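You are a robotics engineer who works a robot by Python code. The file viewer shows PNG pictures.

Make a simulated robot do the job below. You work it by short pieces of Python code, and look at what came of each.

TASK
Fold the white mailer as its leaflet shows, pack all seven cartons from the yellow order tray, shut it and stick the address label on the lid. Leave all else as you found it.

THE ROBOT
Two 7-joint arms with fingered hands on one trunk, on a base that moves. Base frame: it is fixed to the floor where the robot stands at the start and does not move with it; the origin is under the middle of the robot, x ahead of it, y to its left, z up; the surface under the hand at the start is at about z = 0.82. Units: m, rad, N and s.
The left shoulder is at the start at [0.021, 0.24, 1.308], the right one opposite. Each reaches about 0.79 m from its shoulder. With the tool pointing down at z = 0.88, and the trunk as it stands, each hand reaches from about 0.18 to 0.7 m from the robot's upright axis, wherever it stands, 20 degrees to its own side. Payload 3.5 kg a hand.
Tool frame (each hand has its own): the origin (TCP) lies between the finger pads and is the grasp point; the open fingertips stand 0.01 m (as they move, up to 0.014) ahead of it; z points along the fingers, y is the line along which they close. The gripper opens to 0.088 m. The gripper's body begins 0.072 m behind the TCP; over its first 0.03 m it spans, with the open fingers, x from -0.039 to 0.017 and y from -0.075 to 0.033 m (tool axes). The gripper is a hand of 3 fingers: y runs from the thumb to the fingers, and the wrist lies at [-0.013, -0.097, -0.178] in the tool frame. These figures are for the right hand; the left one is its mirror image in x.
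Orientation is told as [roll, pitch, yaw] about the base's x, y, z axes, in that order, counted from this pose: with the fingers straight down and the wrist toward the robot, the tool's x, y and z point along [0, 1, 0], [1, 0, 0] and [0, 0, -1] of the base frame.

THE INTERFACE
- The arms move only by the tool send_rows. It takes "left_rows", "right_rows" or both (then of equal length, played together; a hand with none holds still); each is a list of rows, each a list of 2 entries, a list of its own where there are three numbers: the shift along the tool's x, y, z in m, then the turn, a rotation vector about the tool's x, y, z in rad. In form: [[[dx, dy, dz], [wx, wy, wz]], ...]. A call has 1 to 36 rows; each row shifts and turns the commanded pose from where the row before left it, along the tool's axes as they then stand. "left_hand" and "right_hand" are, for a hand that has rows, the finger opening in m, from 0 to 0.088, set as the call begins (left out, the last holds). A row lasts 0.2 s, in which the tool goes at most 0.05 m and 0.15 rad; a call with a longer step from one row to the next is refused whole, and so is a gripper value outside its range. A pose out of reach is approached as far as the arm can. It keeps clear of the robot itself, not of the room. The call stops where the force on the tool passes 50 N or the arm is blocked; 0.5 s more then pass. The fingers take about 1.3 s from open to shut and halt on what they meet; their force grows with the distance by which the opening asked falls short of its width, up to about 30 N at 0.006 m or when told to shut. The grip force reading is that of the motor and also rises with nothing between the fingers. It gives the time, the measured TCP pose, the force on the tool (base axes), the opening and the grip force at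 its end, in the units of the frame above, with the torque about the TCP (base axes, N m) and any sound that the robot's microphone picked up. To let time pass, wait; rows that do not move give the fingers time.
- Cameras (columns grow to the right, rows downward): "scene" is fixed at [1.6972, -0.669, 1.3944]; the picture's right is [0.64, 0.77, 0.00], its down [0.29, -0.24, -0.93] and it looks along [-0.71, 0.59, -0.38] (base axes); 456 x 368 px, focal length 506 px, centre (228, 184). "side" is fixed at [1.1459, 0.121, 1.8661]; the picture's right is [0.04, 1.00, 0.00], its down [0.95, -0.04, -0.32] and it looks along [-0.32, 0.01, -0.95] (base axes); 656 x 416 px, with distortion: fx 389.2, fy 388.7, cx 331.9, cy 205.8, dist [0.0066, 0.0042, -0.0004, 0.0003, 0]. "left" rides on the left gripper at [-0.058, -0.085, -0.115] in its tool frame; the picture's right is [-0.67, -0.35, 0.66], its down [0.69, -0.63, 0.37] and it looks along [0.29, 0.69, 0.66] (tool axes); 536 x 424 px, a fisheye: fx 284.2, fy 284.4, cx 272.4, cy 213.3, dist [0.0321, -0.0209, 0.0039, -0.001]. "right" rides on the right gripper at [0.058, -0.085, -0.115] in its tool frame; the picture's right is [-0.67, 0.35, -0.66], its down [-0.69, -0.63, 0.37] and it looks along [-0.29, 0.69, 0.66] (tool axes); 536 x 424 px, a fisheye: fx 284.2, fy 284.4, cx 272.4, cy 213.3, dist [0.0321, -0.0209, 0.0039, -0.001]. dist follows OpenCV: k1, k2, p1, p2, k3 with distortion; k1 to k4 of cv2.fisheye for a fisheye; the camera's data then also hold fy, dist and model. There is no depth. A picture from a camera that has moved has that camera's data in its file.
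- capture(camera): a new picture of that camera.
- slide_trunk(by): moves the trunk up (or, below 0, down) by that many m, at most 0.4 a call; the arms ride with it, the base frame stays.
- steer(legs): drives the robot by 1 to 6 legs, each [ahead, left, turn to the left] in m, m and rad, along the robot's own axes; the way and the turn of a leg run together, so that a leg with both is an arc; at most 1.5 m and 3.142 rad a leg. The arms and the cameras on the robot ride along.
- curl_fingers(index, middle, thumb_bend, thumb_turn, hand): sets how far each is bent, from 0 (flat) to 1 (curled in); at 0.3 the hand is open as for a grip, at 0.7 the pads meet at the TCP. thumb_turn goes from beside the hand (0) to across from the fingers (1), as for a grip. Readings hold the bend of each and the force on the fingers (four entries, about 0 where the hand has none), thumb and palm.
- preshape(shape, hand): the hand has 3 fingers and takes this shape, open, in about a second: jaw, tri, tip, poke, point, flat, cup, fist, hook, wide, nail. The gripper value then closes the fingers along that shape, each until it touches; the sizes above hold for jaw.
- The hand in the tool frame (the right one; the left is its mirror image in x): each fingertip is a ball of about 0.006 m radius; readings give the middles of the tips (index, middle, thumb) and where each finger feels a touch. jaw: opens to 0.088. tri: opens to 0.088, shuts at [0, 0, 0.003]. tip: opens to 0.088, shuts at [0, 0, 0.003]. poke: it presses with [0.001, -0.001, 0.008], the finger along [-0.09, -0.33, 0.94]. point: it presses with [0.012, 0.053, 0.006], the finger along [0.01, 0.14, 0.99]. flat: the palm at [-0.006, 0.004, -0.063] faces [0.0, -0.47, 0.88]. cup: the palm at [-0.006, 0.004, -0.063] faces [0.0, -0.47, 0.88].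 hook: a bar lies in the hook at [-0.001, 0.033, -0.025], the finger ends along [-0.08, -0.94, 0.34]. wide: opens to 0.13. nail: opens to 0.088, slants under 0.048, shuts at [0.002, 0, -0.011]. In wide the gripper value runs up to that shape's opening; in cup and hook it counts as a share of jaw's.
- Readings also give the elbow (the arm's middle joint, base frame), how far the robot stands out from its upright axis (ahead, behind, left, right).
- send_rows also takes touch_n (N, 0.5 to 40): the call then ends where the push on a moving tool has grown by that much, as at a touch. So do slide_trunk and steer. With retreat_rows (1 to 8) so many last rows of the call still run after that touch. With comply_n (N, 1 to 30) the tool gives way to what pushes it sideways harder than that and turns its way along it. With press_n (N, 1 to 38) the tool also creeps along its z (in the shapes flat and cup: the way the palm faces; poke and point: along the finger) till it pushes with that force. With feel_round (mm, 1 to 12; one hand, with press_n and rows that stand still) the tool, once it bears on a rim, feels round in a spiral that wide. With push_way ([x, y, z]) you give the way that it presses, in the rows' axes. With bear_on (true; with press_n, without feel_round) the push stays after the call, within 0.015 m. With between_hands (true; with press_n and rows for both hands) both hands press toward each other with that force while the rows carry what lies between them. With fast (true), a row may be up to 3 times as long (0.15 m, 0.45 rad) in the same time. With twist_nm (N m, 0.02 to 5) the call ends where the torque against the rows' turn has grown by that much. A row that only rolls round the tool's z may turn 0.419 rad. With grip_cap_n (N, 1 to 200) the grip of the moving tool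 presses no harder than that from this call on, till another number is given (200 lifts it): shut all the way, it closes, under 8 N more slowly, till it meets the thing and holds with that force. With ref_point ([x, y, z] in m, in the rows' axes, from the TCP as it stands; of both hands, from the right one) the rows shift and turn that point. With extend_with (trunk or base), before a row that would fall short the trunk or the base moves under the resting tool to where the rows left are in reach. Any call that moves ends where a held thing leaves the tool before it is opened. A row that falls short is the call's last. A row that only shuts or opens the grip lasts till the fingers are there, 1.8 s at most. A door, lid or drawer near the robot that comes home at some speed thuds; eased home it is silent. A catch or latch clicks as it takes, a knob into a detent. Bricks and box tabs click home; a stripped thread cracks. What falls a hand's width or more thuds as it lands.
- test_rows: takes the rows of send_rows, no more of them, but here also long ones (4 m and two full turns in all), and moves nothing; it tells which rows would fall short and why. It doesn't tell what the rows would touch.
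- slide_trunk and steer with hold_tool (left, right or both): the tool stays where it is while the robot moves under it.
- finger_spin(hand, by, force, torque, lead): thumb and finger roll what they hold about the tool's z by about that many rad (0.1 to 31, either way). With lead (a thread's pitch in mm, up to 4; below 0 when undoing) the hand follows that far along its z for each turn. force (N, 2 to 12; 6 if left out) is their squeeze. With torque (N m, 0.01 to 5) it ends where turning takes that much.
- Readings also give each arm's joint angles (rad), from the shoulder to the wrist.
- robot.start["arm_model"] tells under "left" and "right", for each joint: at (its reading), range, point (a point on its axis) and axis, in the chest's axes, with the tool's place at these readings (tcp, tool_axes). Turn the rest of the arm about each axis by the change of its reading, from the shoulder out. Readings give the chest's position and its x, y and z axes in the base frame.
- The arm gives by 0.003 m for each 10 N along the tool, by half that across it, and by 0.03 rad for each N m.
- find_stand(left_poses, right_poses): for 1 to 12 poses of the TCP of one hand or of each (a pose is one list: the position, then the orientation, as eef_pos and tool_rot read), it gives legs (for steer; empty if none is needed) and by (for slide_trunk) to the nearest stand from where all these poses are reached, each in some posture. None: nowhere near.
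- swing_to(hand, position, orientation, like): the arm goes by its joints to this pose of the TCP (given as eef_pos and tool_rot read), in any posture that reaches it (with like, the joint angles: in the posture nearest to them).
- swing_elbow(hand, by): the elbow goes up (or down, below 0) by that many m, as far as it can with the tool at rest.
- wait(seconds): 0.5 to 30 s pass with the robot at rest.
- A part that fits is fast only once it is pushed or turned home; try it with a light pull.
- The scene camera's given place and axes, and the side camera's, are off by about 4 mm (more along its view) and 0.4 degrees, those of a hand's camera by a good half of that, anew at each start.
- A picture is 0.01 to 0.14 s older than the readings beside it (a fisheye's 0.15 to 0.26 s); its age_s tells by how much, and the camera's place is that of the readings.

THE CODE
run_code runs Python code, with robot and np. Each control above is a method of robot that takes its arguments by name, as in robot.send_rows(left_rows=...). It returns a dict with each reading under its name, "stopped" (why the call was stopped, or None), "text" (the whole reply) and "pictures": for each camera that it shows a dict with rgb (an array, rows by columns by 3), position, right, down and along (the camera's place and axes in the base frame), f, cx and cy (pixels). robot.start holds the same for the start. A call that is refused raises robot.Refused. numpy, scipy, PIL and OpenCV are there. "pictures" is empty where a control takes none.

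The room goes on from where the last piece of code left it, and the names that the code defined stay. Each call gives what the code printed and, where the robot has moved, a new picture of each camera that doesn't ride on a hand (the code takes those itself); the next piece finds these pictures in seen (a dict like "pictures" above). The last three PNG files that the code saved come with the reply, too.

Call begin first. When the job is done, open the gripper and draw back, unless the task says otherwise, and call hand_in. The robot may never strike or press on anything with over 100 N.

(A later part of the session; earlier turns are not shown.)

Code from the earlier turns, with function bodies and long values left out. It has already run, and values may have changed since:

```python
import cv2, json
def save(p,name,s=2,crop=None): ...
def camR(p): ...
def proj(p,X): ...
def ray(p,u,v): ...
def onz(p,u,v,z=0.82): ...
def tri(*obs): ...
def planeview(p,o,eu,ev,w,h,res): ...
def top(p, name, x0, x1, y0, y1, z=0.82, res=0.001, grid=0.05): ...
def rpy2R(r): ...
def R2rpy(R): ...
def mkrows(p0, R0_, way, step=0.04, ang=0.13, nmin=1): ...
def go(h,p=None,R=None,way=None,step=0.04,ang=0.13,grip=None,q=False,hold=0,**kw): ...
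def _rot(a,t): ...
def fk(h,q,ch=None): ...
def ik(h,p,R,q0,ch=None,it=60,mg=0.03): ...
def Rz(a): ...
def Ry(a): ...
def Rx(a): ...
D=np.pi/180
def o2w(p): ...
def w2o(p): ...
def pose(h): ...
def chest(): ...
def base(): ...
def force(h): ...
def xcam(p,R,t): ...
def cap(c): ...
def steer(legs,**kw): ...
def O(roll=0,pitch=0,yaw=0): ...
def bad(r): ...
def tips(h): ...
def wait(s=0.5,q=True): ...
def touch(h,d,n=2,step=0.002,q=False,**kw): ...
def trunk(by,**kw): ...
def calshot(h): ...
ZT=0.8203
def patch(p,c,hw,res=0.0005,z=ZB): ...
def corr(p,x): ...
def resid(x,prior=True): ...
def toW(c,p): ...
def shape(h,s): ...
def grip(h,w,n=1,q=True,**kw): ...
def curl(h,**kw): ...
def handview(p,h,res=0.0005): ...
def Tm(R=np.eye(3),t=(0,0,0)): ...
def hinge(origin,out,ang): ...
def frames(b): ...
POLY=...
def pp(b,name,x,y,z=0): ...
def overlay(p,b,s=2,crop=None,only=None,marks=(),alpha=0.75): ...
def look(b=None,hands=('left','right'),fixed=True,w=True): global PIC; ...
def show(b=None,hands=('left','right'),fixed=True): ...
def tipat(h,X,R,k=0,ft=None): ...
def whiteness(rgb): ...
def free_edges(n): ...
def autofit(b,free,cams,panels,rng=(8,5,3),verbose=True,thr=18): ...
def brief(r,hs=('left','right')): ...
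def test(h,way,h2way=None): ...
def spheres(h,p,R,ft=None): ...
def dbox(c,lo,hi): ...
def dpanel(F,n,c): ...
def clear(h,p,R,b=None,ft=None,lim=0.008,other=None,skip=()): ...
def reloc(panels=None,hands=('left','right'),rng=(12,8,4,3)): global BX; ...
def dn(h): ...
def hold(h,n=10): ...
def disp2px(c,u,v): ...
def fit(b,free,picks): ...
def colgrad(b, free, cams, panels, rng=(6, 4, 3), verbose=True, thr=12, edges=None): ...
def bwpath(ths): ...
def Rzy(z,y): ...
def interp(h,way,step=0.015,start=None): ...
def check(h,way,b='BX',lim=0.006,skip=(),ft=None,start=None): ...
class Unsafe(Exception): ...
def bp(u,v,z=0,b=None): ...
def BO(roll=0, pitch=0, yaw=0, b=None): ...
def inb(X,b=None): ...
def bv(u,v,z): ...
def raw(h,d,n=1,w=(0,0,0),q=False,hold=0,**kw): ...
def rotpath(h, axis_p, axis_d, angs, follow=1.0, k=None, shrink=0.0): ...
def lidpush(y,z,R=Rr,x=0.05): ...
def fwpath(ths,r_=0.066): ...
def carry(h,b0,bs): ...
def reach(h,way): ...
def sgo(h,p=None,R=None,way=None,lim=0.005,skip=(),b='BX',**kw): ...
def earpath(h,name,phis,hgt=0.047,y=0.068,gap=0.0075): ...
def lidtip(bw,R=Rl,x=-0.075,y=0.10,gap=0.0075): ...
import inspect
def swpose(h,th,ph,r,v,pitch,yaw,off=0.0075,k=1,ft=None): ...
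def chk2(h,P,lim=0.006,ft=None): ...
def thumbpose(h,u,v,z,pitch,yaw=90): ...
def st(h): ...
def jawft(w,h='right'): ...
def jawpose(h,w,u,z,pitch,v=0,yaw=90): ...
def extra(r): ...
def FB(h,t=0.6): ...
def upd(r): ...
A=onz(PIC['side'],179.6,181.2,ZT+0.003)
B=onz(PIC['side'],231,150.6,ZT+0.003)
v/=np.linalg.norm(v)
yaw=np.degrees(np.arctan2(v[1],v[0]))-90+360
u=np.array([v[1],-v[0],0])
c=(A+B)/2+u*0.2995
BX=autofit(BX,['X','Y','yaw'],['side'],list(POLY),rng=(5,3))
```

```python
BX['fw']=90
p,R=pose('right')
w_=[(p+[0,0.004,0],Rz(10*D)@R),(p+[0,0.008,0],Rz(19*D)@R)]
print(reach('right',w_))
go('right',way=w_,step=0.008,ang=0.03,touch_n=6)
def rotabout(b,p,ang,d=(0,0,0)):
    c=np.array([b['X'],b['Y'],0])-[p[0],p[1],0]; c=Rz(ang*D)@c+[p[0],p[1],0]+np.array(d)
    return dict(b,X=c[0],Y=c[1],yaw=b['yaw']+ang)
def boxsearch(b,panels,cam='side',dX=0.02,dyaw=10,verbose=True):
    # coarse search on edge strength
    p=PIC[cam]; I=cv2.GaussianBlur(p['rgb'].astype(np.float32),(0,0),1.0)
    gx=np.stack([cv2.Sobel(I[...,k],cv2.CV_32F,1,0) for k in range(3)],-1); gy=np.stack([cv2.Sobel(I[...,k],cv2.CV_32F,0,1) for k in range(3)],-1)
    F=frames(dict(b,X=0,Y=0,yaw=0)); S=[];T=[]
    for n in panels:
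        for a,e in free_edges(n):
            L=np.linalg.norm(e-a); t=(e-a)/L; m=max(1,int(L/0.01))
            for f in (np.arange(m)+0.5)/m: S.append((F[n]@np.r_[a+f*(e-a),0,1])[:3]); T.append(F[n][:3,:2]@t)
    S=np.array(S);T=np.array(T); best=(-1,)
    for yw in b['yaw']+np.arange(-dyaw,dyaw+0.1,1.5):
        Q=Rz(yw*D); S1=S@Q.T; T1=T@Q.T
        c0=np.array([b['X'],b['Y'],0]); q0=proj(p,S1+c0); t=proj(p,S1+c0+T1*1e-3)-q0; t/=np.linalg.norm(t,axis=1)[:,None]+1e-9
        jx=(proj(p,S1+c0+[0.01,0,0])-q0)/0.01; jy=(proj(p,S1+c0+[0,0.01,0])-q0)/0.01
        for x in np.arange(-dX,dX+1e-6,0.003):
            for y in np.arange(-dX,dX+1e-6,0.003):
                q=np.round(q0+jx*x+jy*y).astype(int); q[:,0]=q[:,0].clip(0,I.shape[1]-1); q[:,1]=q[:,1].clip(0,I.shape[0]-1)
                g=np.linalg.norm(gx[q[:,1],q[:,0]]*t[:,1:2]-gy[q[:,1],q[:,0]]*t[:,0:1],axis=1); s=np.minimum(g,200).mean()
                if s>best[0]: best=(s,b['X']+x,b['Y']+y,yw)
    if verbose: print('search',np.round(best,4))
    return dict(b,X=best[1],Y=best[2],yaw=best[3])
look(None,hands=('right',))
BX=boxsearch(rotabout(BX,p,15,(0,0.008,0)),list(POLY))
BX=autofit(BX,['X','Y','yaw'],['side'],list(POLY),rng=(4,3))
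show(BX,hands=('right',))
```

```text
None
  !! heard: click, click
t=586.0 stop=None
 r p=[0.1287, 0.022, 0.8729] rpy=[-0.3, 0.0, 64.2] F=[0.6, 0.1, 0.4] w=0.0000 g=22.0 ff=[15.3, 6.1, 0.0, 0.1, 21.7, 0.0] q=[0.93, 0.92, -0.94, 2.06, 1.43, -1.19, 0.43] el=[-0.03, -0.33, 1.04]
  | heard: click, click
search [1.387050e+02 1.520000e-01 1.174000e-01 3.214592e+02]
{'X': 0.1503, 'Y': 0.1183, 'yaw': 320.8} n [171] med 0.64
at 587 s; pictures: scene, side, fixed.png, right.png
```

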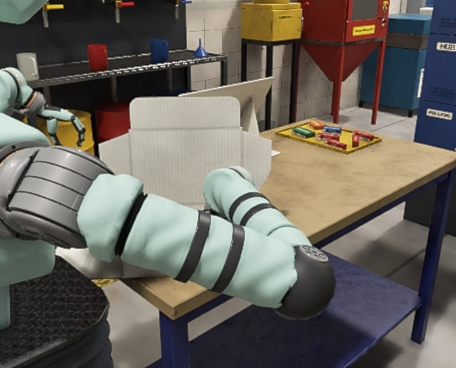

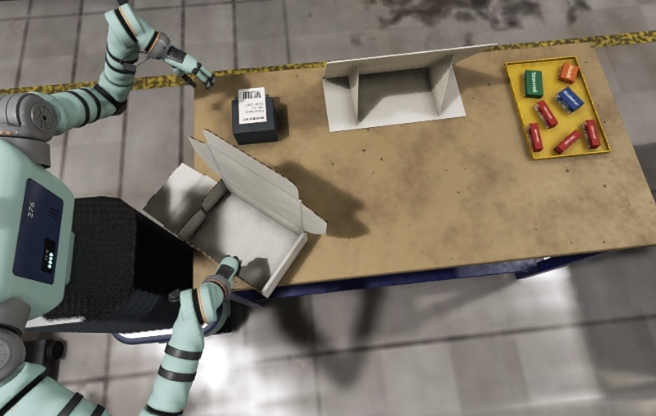

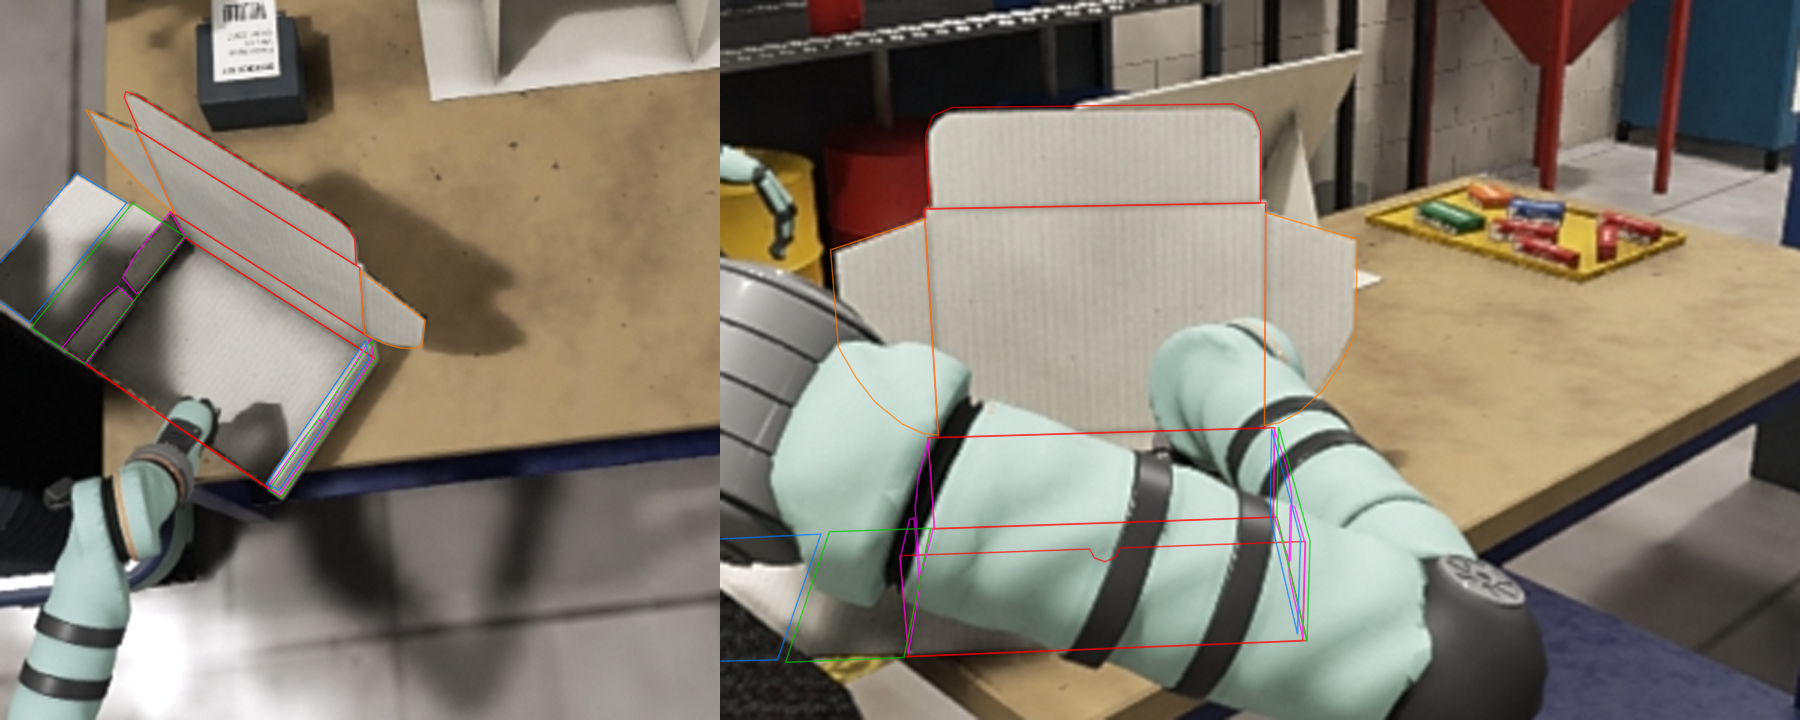

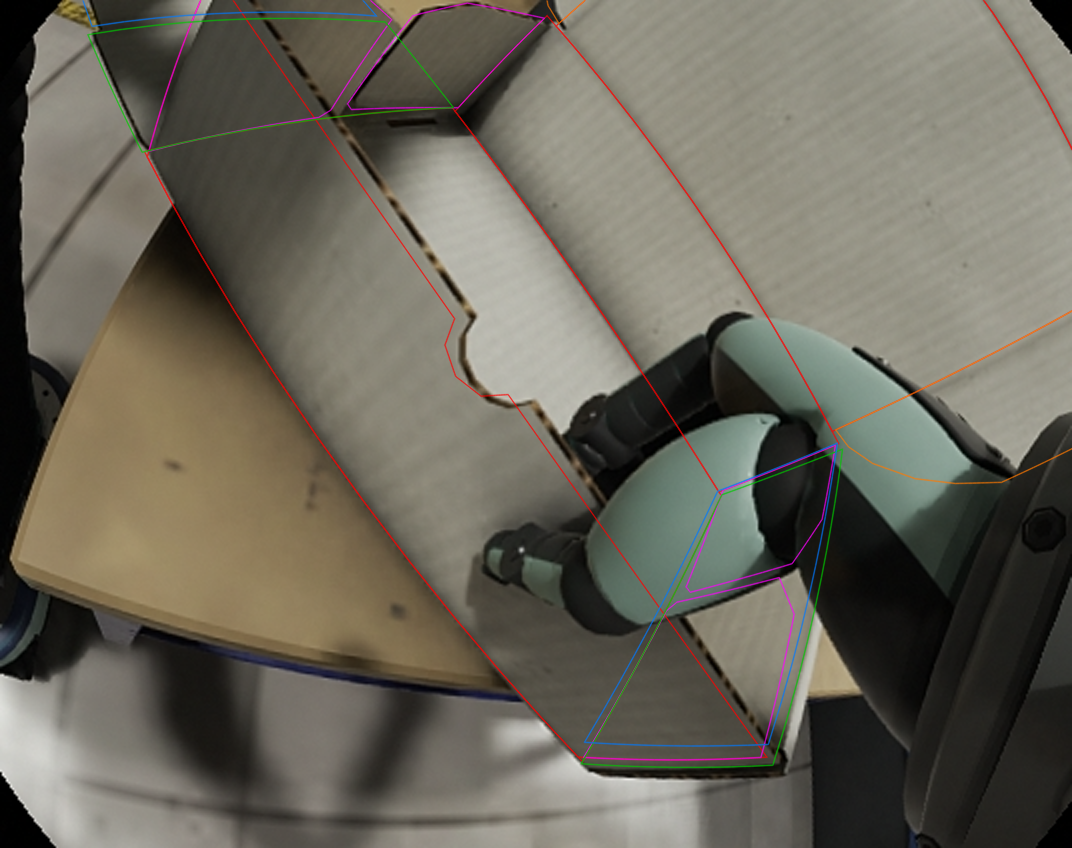

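```python
grip('right',0.035,n=6); wait(0.5); st('right')
p,R=pose('right')
go('right',p+[0,0,0.07],R,step=0.02,q=True)
look(None,hands=())
BX['fw']=87
BX=autofit(BX,['X','Y','yaw'],['side'],list(POLY),rng=(4,3))
sgo('right',way=[(bp(0.04,-0.04,0.125),BO(0,0,10))])
grip('right',0.03,n=2)
w=[(np.array([0.0,0.42,1.0]),O(0,-20,-30))]
print(check('left',w),reach('left',w))
look(BX)
```

```text
tips [[0.0337, -0.0665, 0.0489], [0.047, -0.0639, 0.05], [0.0494, -0.1127, 0.0496]] bend [0.54, 0.54, 0.55, 1.0] ff [0.1, 0.0, 0.0, 0.0, 0.0, 0.0] F [0.6 0.1 0.2]
{'X': 0.1467, 'Y': 0.1146, 'yaw': 320.3} n [156] med 0.9
t=592.2 stop=None
 r p=[0.1506, 0.0591, 0.9454] rpy=[0.0, 0.5, 60.1] F=[0.6, -0.5, 0.2] w=0.0340 g=0.1 ff=[0.0, 0.0, 0.0, 0.0, 0.1, 0.0] q=[1.18, 0.86, -0.96, 2.02, 1.56, -1.32, 0.66] el=[0.01, -0.3, 1.08]
{} left hand would fall short: row 1 (row 1: joint 4 at its end (1 is at the shoulder); short by 0.038 m and 0.07 rad; the last pose is in reach with the trunk moved by 0.05 m; with extend_with the robot looks for a place from which the rows are in reach)
at 593 s; pictures: scene, side, fixed.png, left.png, right.png
```

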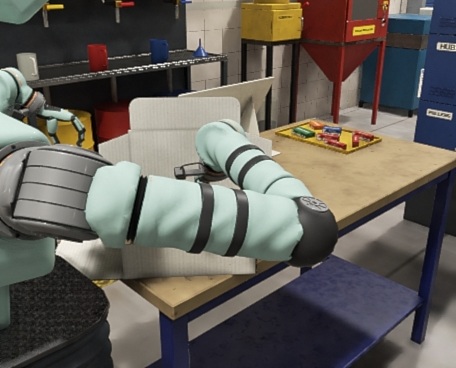

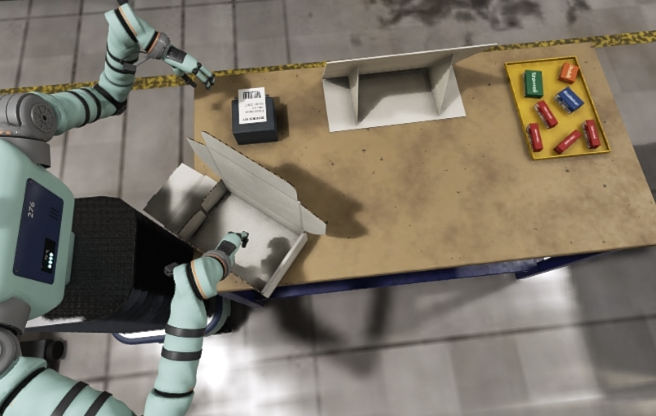

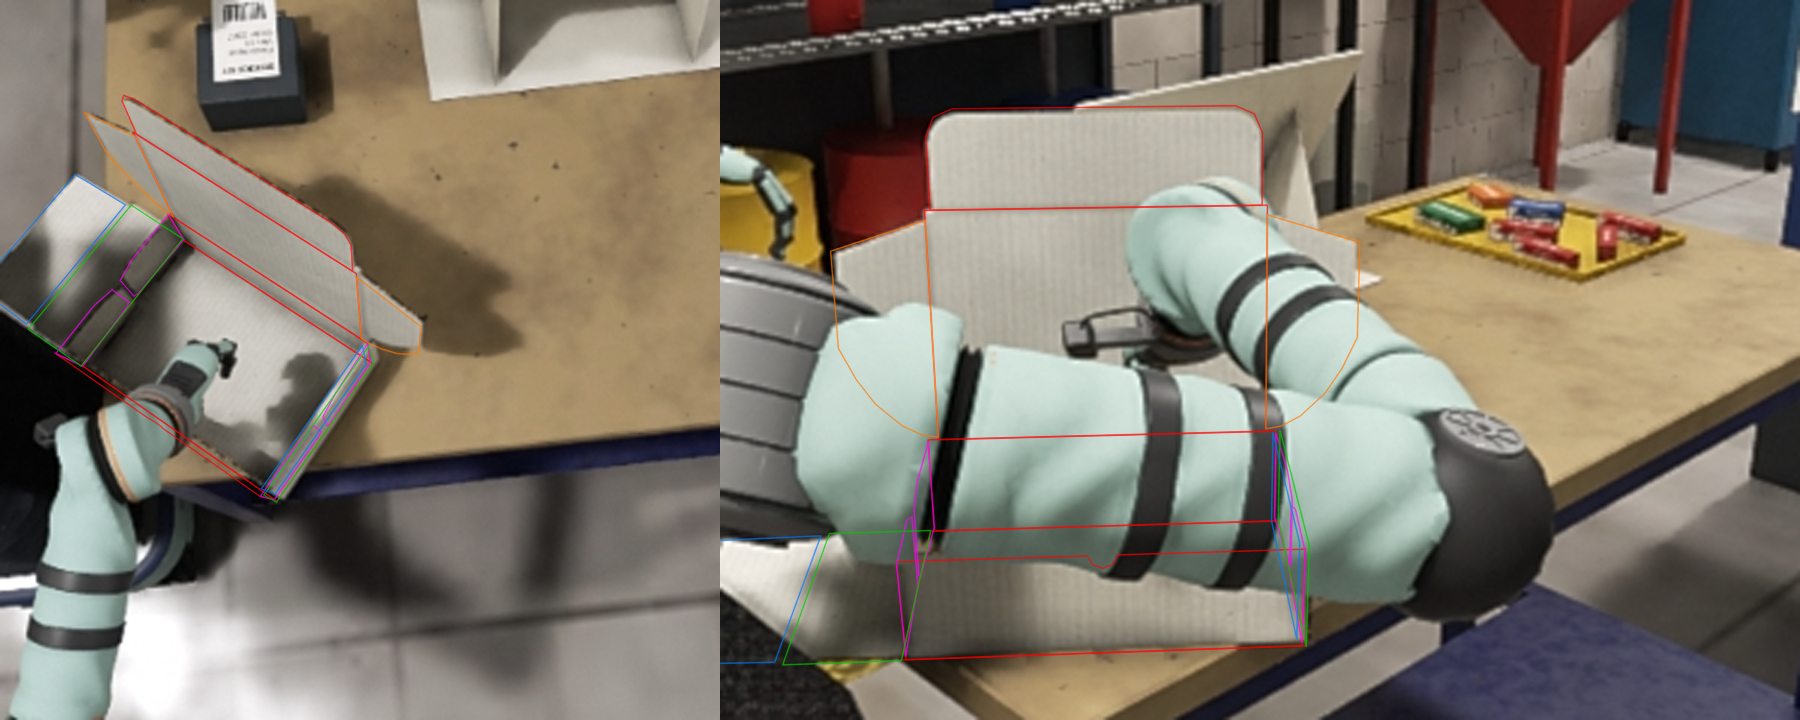

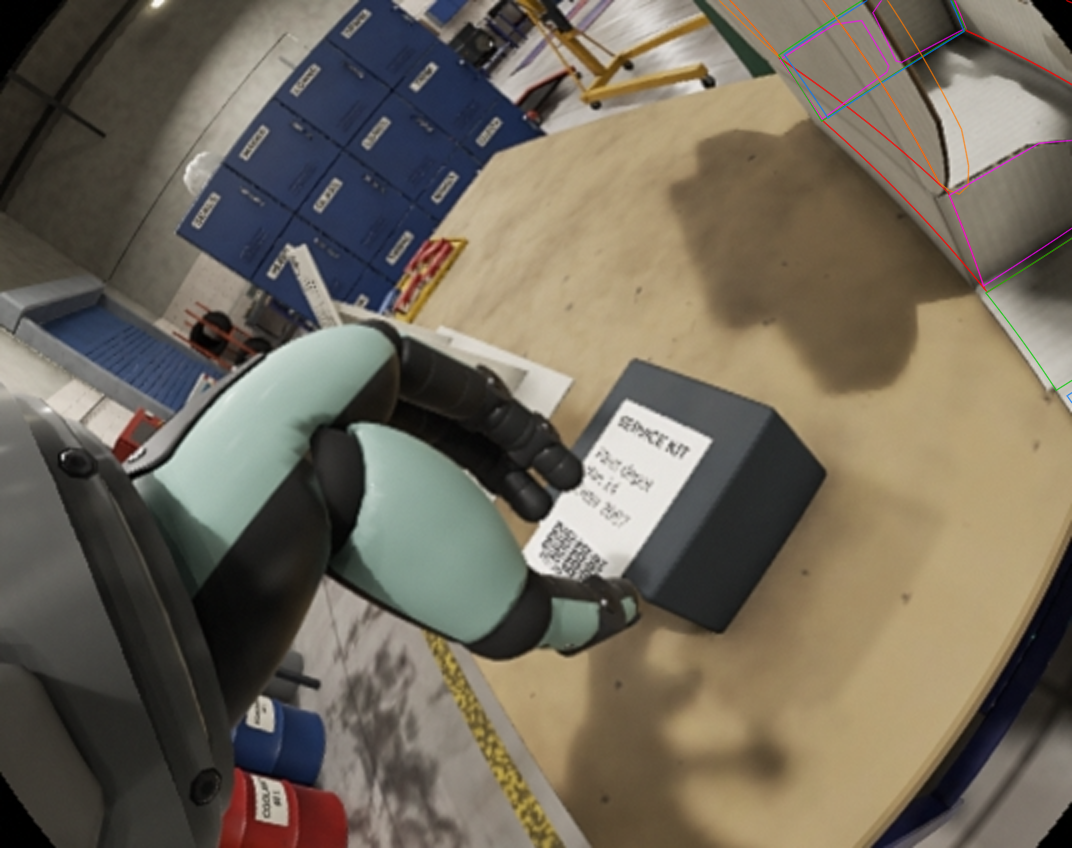

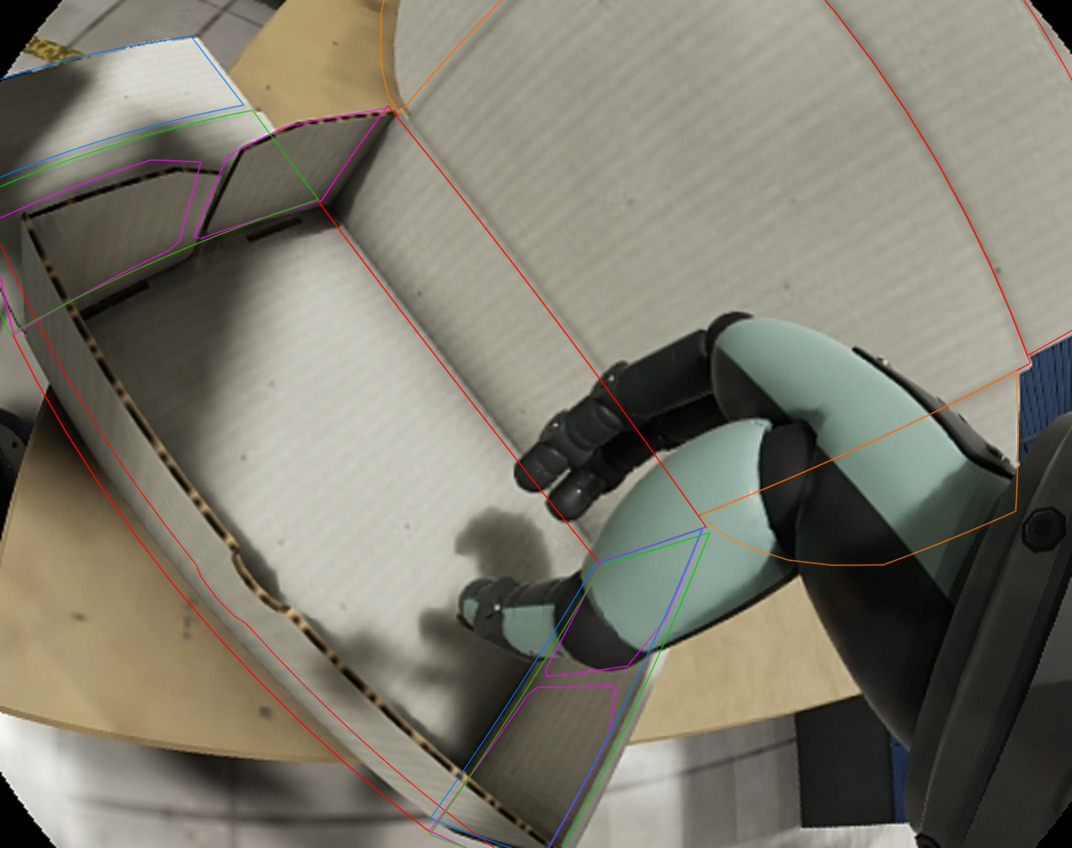

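```python
BX.update(X=0.1503,Y=0.1183,yaw=320.8,fw=91)
b=colgrad(BX,['X','Y','yaw','fw','bw','lid','sL'],['side','right'],['fw','lid','tuck','wL','wR','iL','sL','eFL','eBL'],rng=(4,3))
b2=colgrad(b,['X','Y','yaw'],['side'],['fw','lid','tuck','wL','wR','iL','sL'],rng=(3,2))
b3=colgrad(b,['X','Y','yaw'],['right'],['fw','lid','wL','wR','iL','sL','eFL','eBL'],rng=(4,3))
BX=b
show(BX,hands=('right',))
FT=[[-0.009,0.0751,-0.0136],[0.009,0.0778,-0.0062],[-0.0008,-0.0129,0.0028]]
PL=[swpose('left',th,0,0.052,v,pi,ya,off,ft=FT) for th,v,pi,ya,off in [(0,-0.01,-48,85,0.035),(0,-0.01,-48,85,0.009),(30,-0.01,-48,85,0.009),(60,-0.01,-47,88,0.009),(88,-0.005,-45,90,0.0075)]]
PL+=[jawpose('left',w,0.147,0.041,pi,0.0)+(BX,) for w,pi in [(0.072,-35),(0.02,0)]]
for w in PL: print(np.round(w[0],3),np.round(R2rpy(w[1])/D))
pre=[(np.array([-0.02,0.5,0.95]),O(0,-25,-35)),(np.array([-0.14,0.45,0.85]),O(0,-40,-35)),(PL[0][0]+bv(-0.07,0,0),PL[0][1])]
print(robot.test_rows(left_rows=mkrows(*pose('left'),[(w[0],w[1],1) for w in pre+PL]))['text'])
```

```text
{'X': 0.1501, 'Y': 0.1142, 'yaw': 320.7, 'fw': 93.2, 'bw': 84.3, 'lid': 2.6, 'sL': 0.5} n [296, 147] med 0.52
{'X': 0.1498, 'Y': 0.1143, 'yaw': 321.0} n [225] med 0.5
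{'X': 0.1506, 'Y': 0.1138, 'yaw': 320.5} n [157] med 0.45
[-0.113  0.3    0.725] [ -0. -48. -34.]
[-0.113  0.3    0.751] [ -0. -48. -34.]
[-0.102  0.291  0.821] [ -0. -48. -34.]
[-0.066  0.264  0.875] [  0. -47. -37.]
[-0.014  0.231  0.899] [  0. -45. -39.]
[0.062 0.186 0.888] [  0. -35. -39.]
[0.049 0.197 0.864] [  0.   0. -39.]
left hand would fall short: row 8, 9, 10 (row 8: joint 4 at its end (1 is at the shoulder); short by 0.045 m and 0.035 rad; another posture of the arm reaches the last pose; with extend_with the robot looks for a place from which the rows are in reach)
left fingertips at the last pose, as now bent (base frame): [[0.859, -0.223, 0.858], [0.848, -0.215, 0.859], [0.828, -0.254, 0.859]]
at 593 s; pictures: scene, side, fixed.png, right.png
```

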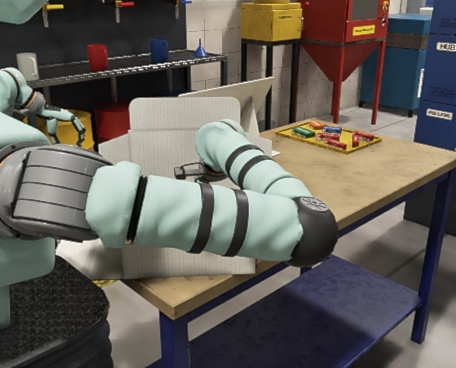

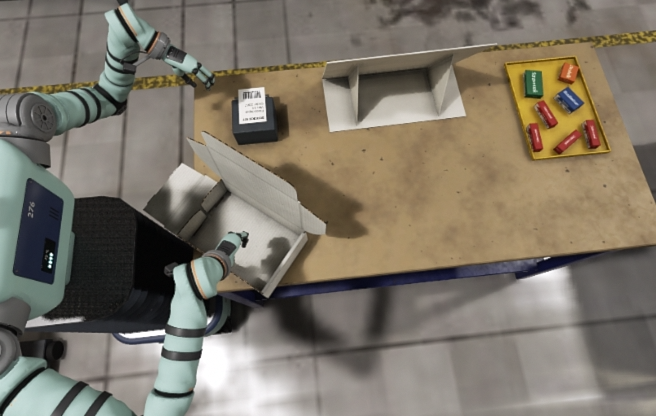

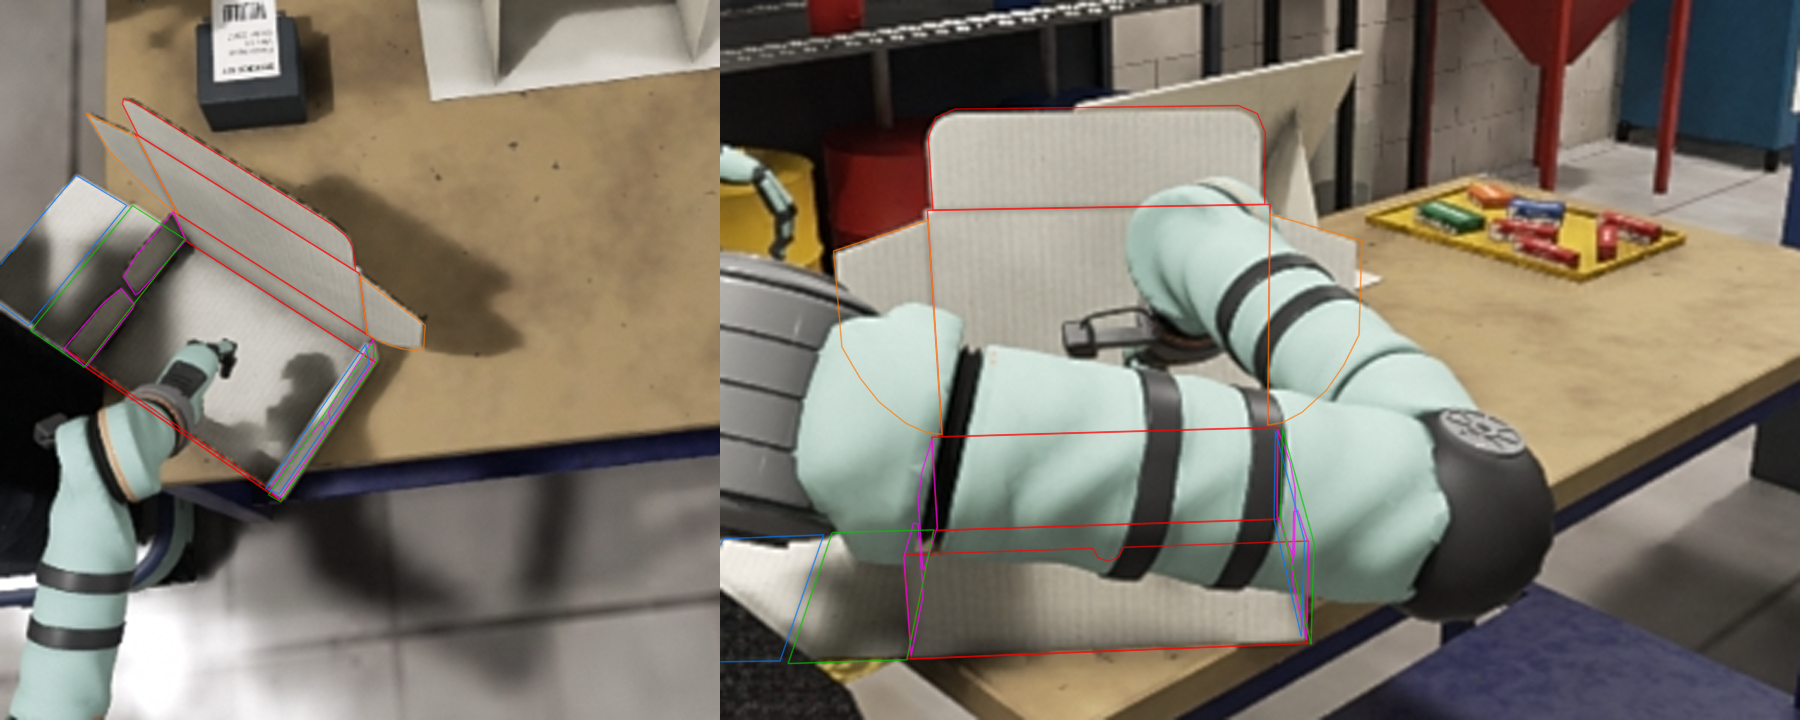

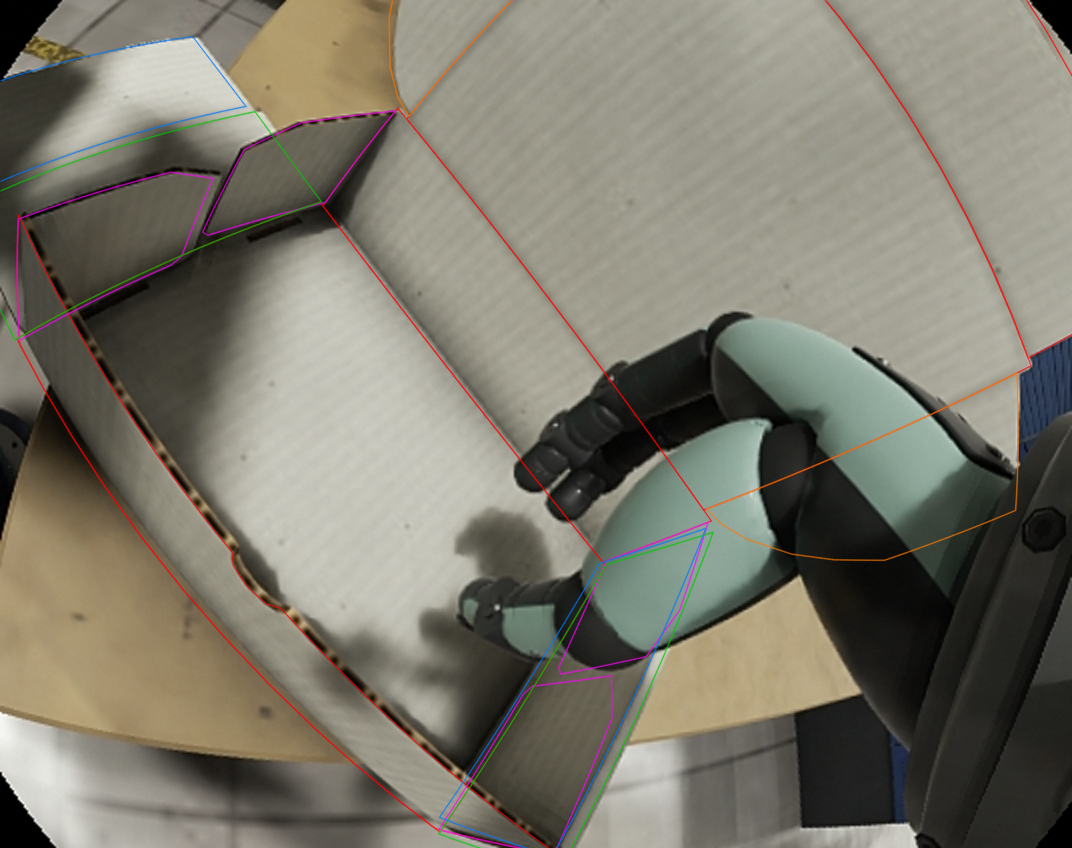

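```python
steer([[-0.085,0.0,0.2]],hold_tool='both')
print(robot.test_rows(left_rows=mkrows(*pose('left'),[(w[0],w[1],1) for w in pre+PL]))['text'])
print(reach('right',[(bp(0.035,0.012,0.012),BO(0,4,15))]))
reloc(['fw','lid','tuck','wL','wR','iL','sL','eFL','eBL'],hands=('right',))
show(BX,hands=('right',))
```

```text
t=595.8 stop=None
 l p=[0.0907, 0.4977, 0.9999] rpy=[0.1, -9.9, -19.9] F=[-0.5, 0.0, -1.0] w=0.0292 g=0.0 ff=[0.0, 0.0, 0.0, 0.0, 0.1, 0.0] q=[0.68, 0.49, 0.35, 1.85, 1.59, -2.17, 0.43] el=[-0.21, 0.5, 0.95]
 r p=[0.1525, 0.0561, 0.9454] rpy=[0.2, 0.2, 60.2] F=[-0.5, 0.4, -0.6] w=0.0305 g=0.0 ff=[0.1, 0.1, 0.0, 0.0, 0.0, 0.1] q=[1.1, 1.03, -0.87, 1.86, 1.64, -1.24, 0.48] el=[-0.03, -0.29, 1.1]
base [-0.3815  0.0987  0.1852] [0.59, 0.26, 0.444, 0.512]
every row is in reach
left fingertips at the last pose, as now bent (base frame): [[0.86, -0.224, 0.862], [0.849, -0.215, 0.862], [0.829, -0.254, 0.862]]
None
{'X': 0.1493, 'Y': 0.1154, 'yaw': 320.9} n [131] med 0.24
{'X': 0.1499, 'Y': 0.1092, 'yaw': 319.9} n [65] med 0.51
base [-0.3817  0.0959  0.2022]
at 596 s; pictures: scene, side, fixed.png, right.png
```

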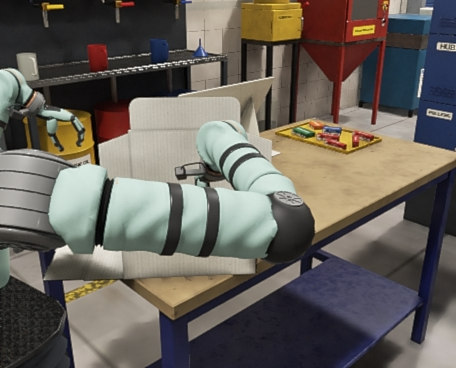

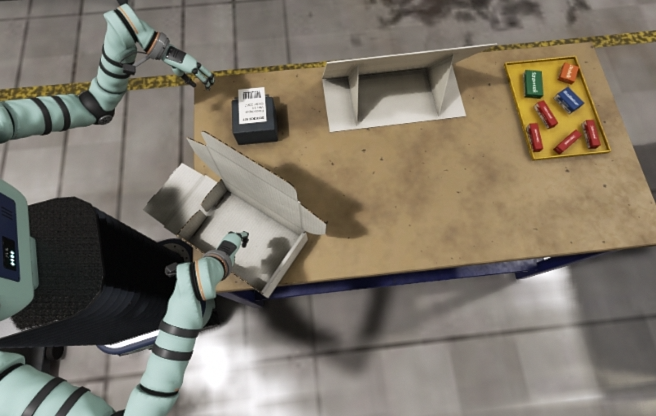

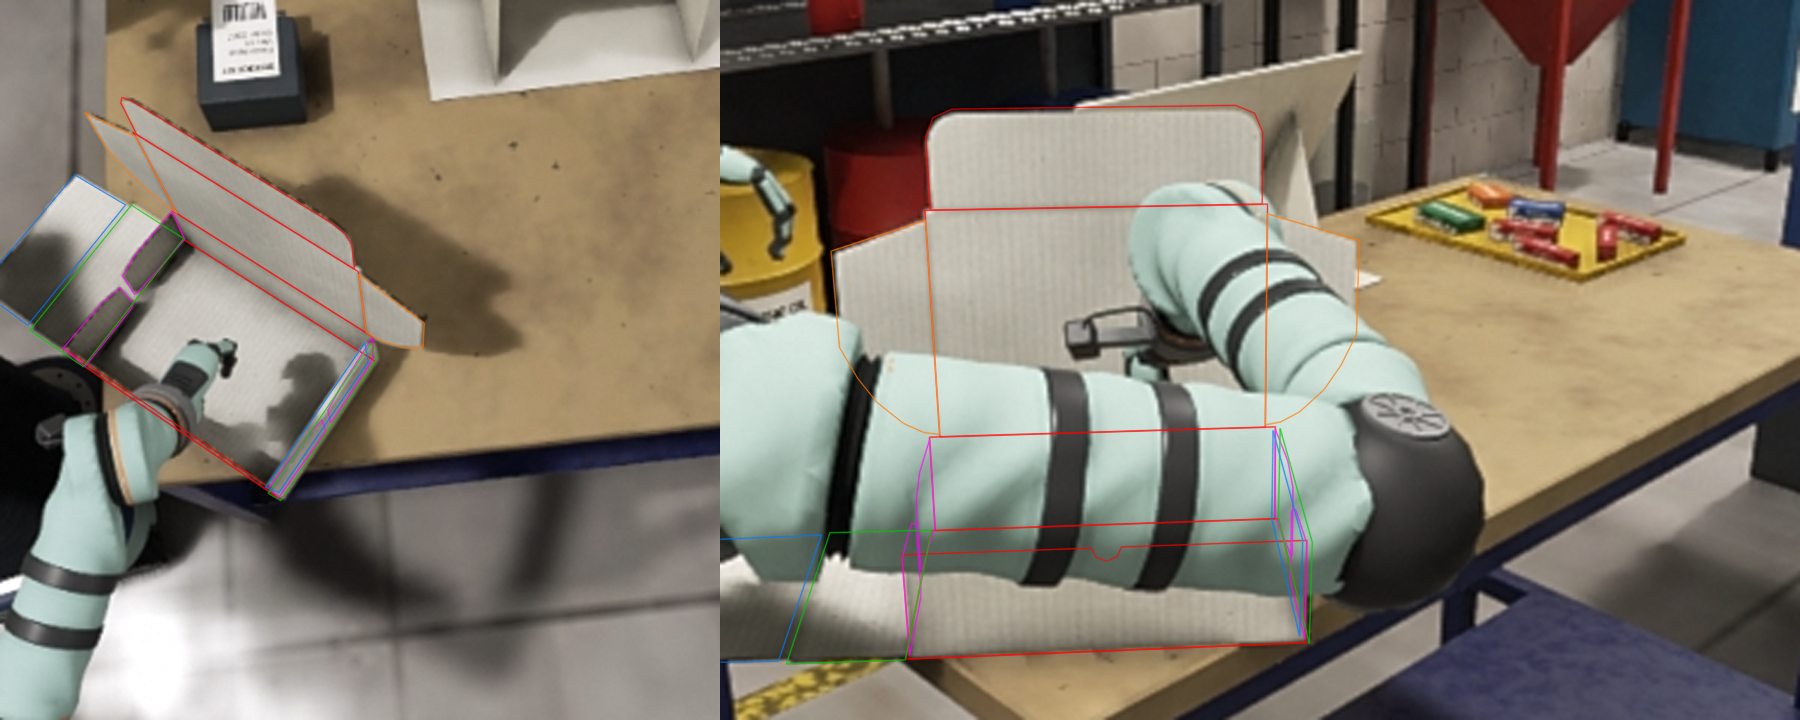

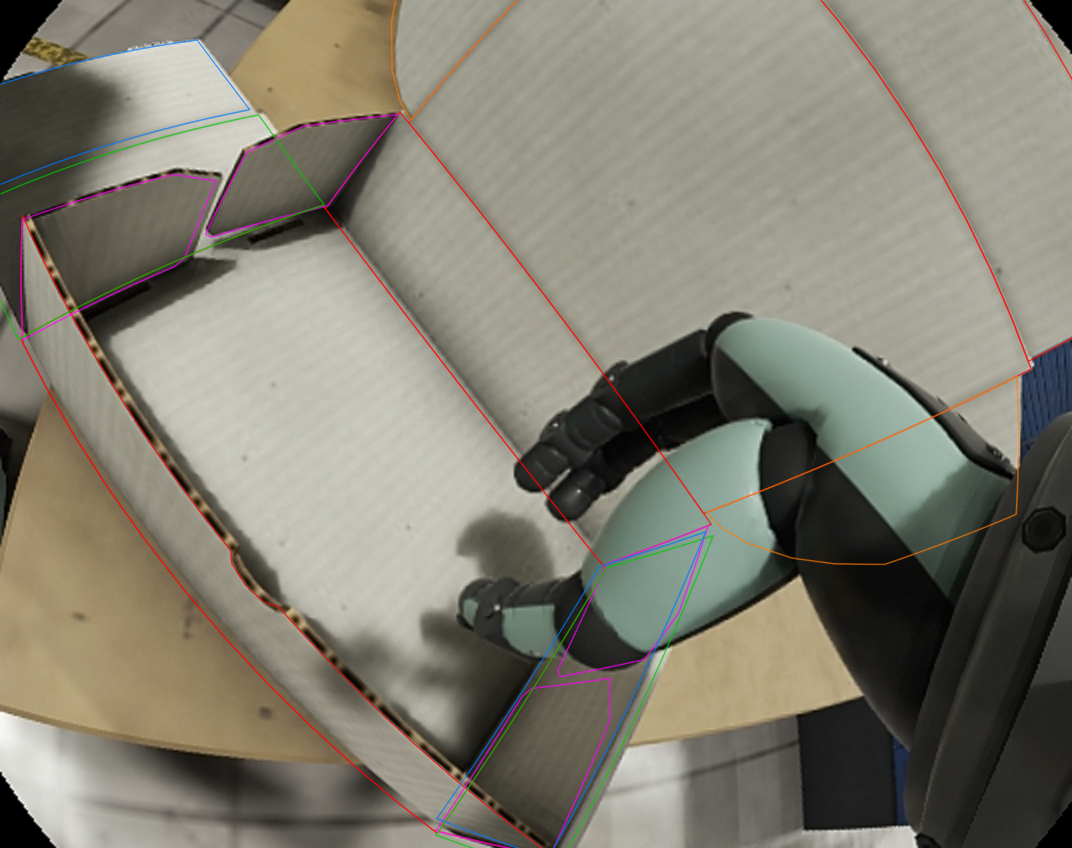

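```python
sgo('right',way=[(bp(0.03,0.0,0.12),BO(0,0,-20)),(bp(0.06,0.03,0.115),BO(0,5,-62))])
look(BX,hands=('right',),fixed=False)
save(PIC['right'],'a.png',3)
```

```text
t=598.9 stop=None
 r p=[0.2144, 0.1018, 0.9365] rpy=[-0.1, 5.2, -11.4] F=[0.9, 0.0, 0.0] w=0.0305 g=0.1 ff=[0.1, 0.0, 0.0, 0.0, 0.0, 0.0] q=[1.38, 0.69, -1.1, 1.55, 1.47, -1.94, 2.12] el=[0.03, -0.16, 1.12]
at 599 s; pictures: scene, side, right.png, a.png
```

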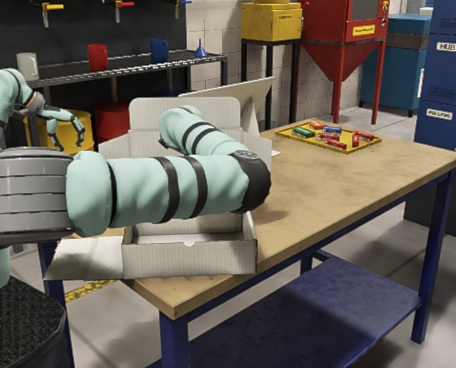

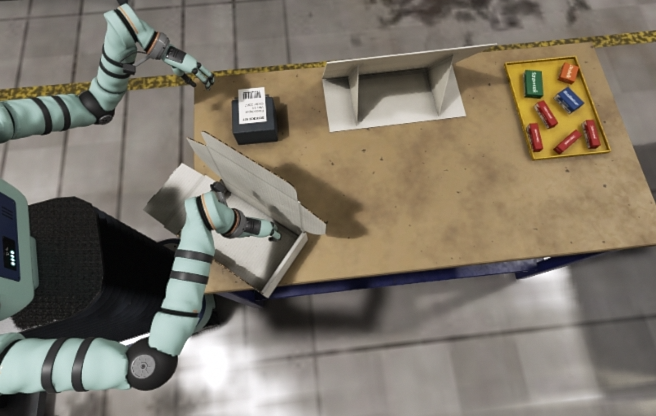

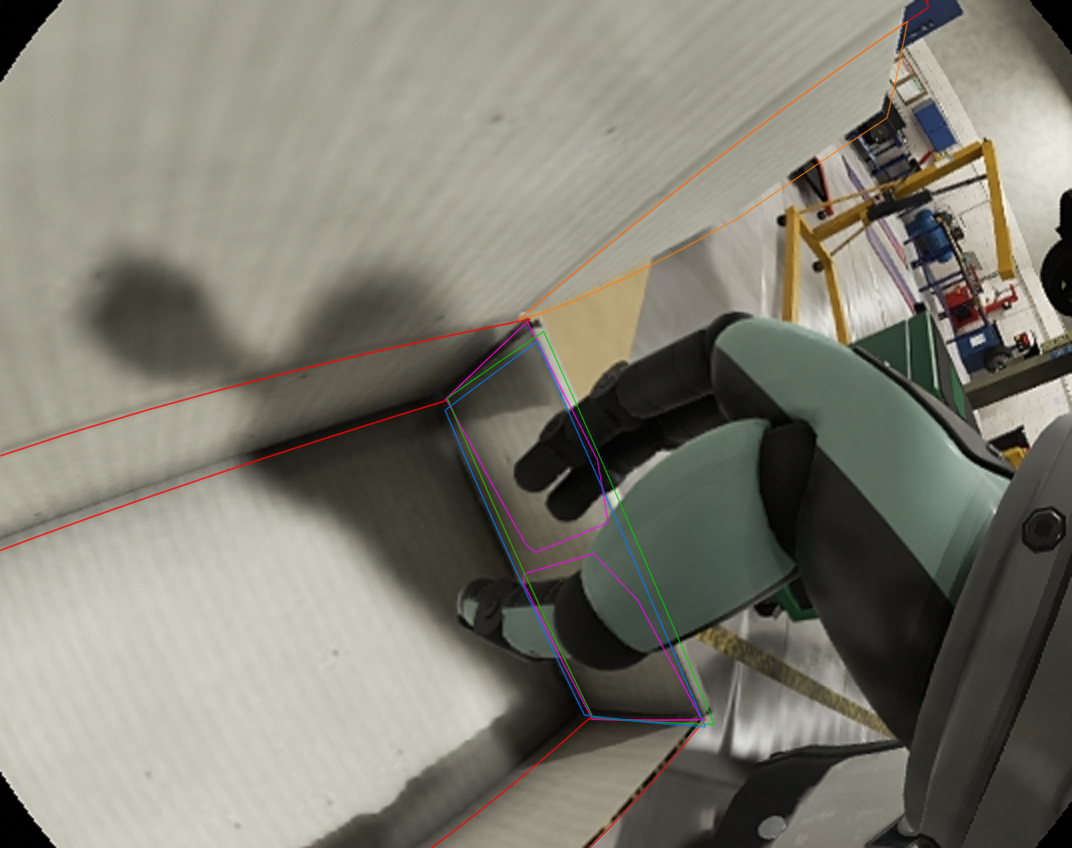

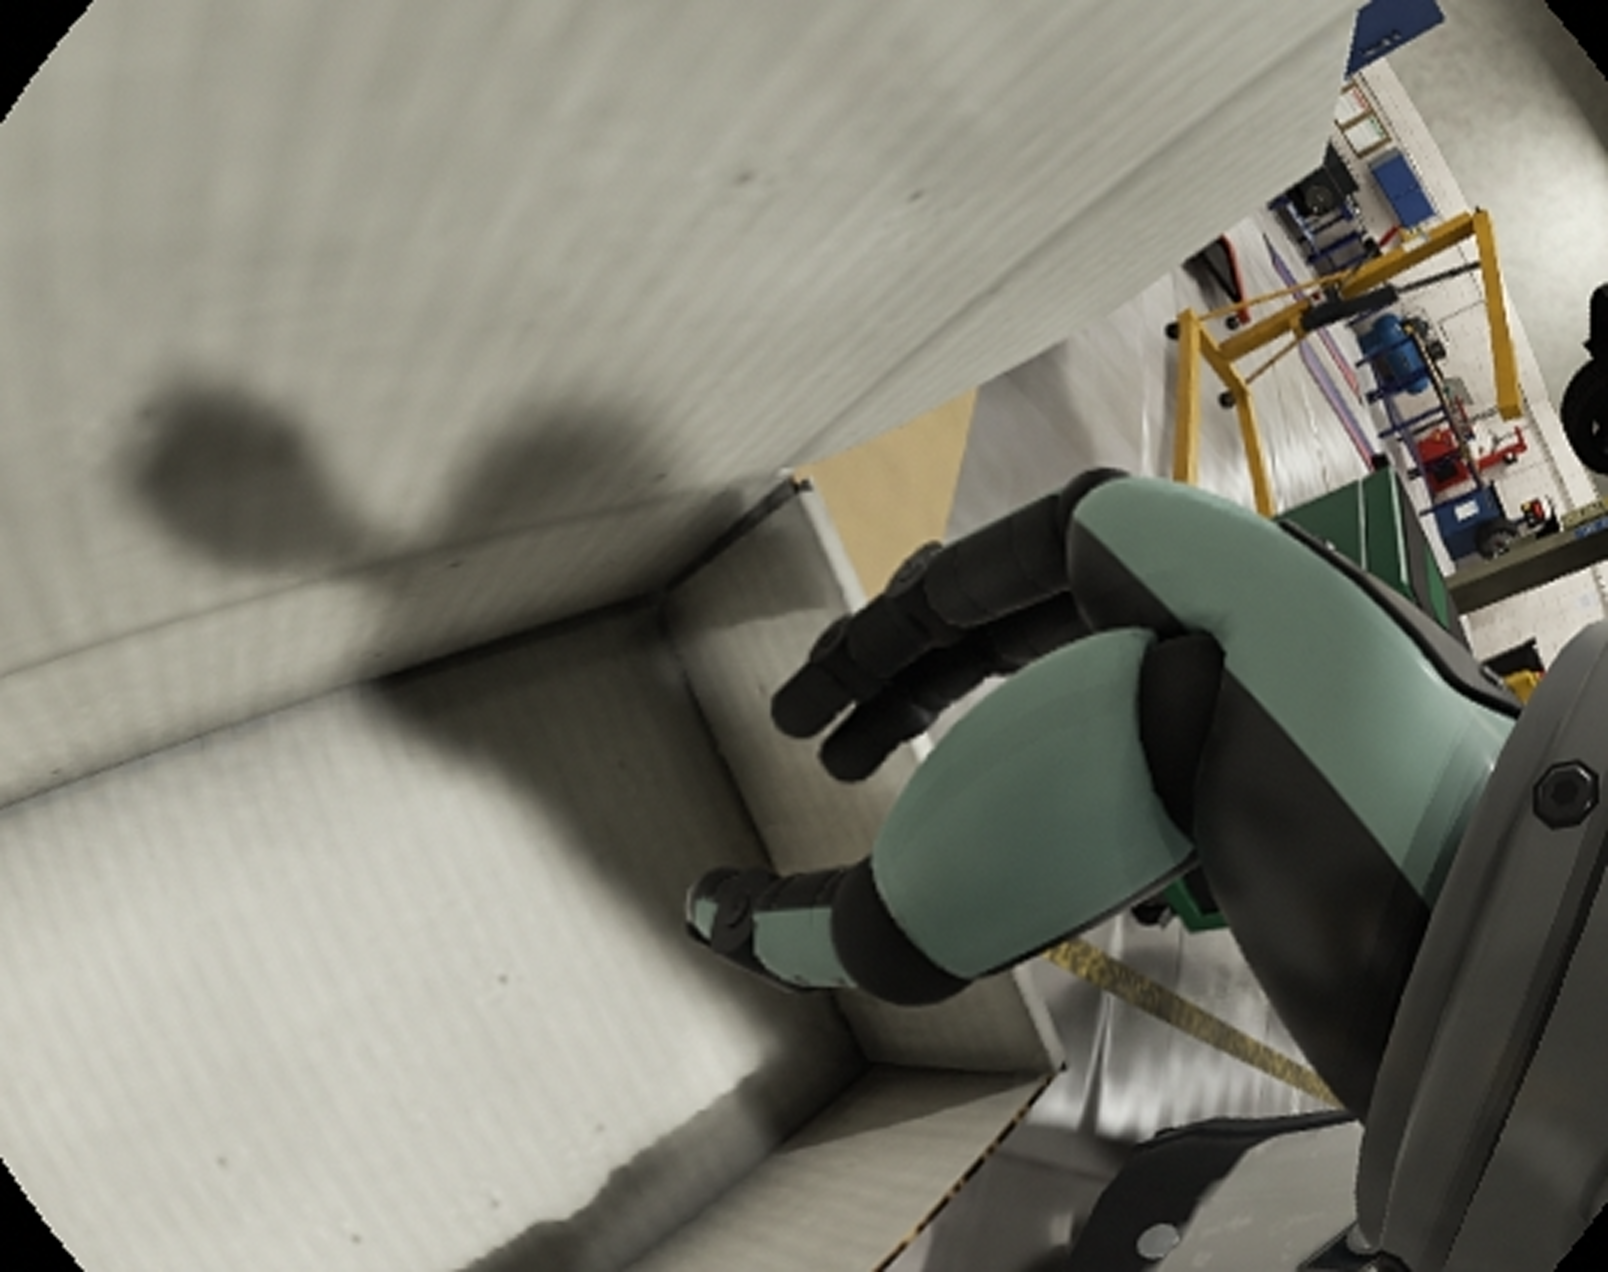

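```python
sgo('right',way=[(bp(0.035,0.0,0.12),BO(0,2,-10)),(bp(0.035,0.012,0.11),BO(0,4,18)),(bp(0.035,0.012,0.02),BO(0,4,18))])
touch('right',[0,0,-0.014],n=3)
hold('right',18)
grip('left',0.0,n=3); wait(0.8)
R=BO(0,0,-45); 
way=[(np.array([0.03,0.42,0.99]),O(0,-10,-15)),(bp(-0.18,-0.04,0.14),BO(0,-5,-55)),(bp(-0.085,-0.06,0.12),R),(bp(-0.085,-0.06,0.066),R)]
print(check('left',way),reach('left',way))
print(clear('left',bp(-0.085,-0.082,0.066),R,BX,None,0.008,spheres('right',*pose('right'))))
```

```text
t=602.9 stop=None
 r p=[0.1847, 0.1039, 0.8397] rpy=[0.2, 3.6, 69.1] F=[-0.3, -0.0, -0.4] w=0.0305 g=0.0 ff=[0.1, 0.0, 0.0, 0.0, 0.1, 0.0] q=[1.05, 0.73, -0.92, 1.47, 1.58, -1.18, 0.11] el=[-0.01, -0.21, 1.04]
  !! heard: click, click
t=604.5 stop=stopped in row 6 (right hand): the force on the tool changed by as much as was asked; the 
 r p=[0.1851, 0.1033, 0.8351] rpy=[0.2, 3.6, 69.1] F=[0.5, 0.2, 0.1] w=0.0305 g=0.1 ff=[0.2, 0.1, 0.0, 0.0, 0.0, 0.0] q=[1.04, 0.73, -0.92, 1.46, 1.57, -1.17, 0.1] el=[-0.01, -0.21, 1.03]
  | heard: click, click
t=605.8 stop=None
 r p=[0.1845, 0.1044, 0.8335] rpy=[0.1, 2.6, 68.8] F=[2.8, -1.1, 20.0] w=0.0294 g=0.0 ff=[18.3, 1.2, 0.0, 0.0, 0.0, 0.1] q=[1.03, 0.72, -0.92, 1.45, 1.57, -1.14, 0.08] el=[-0.01, -0.21, 1.03]
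{} None
{'idx/fw': 2, 'idxT/fw': -5, 'midT/fw': 7, 'thm/fw': -9, 'thmT/fw': 4}
at 610 s; pictures: scene, side
```

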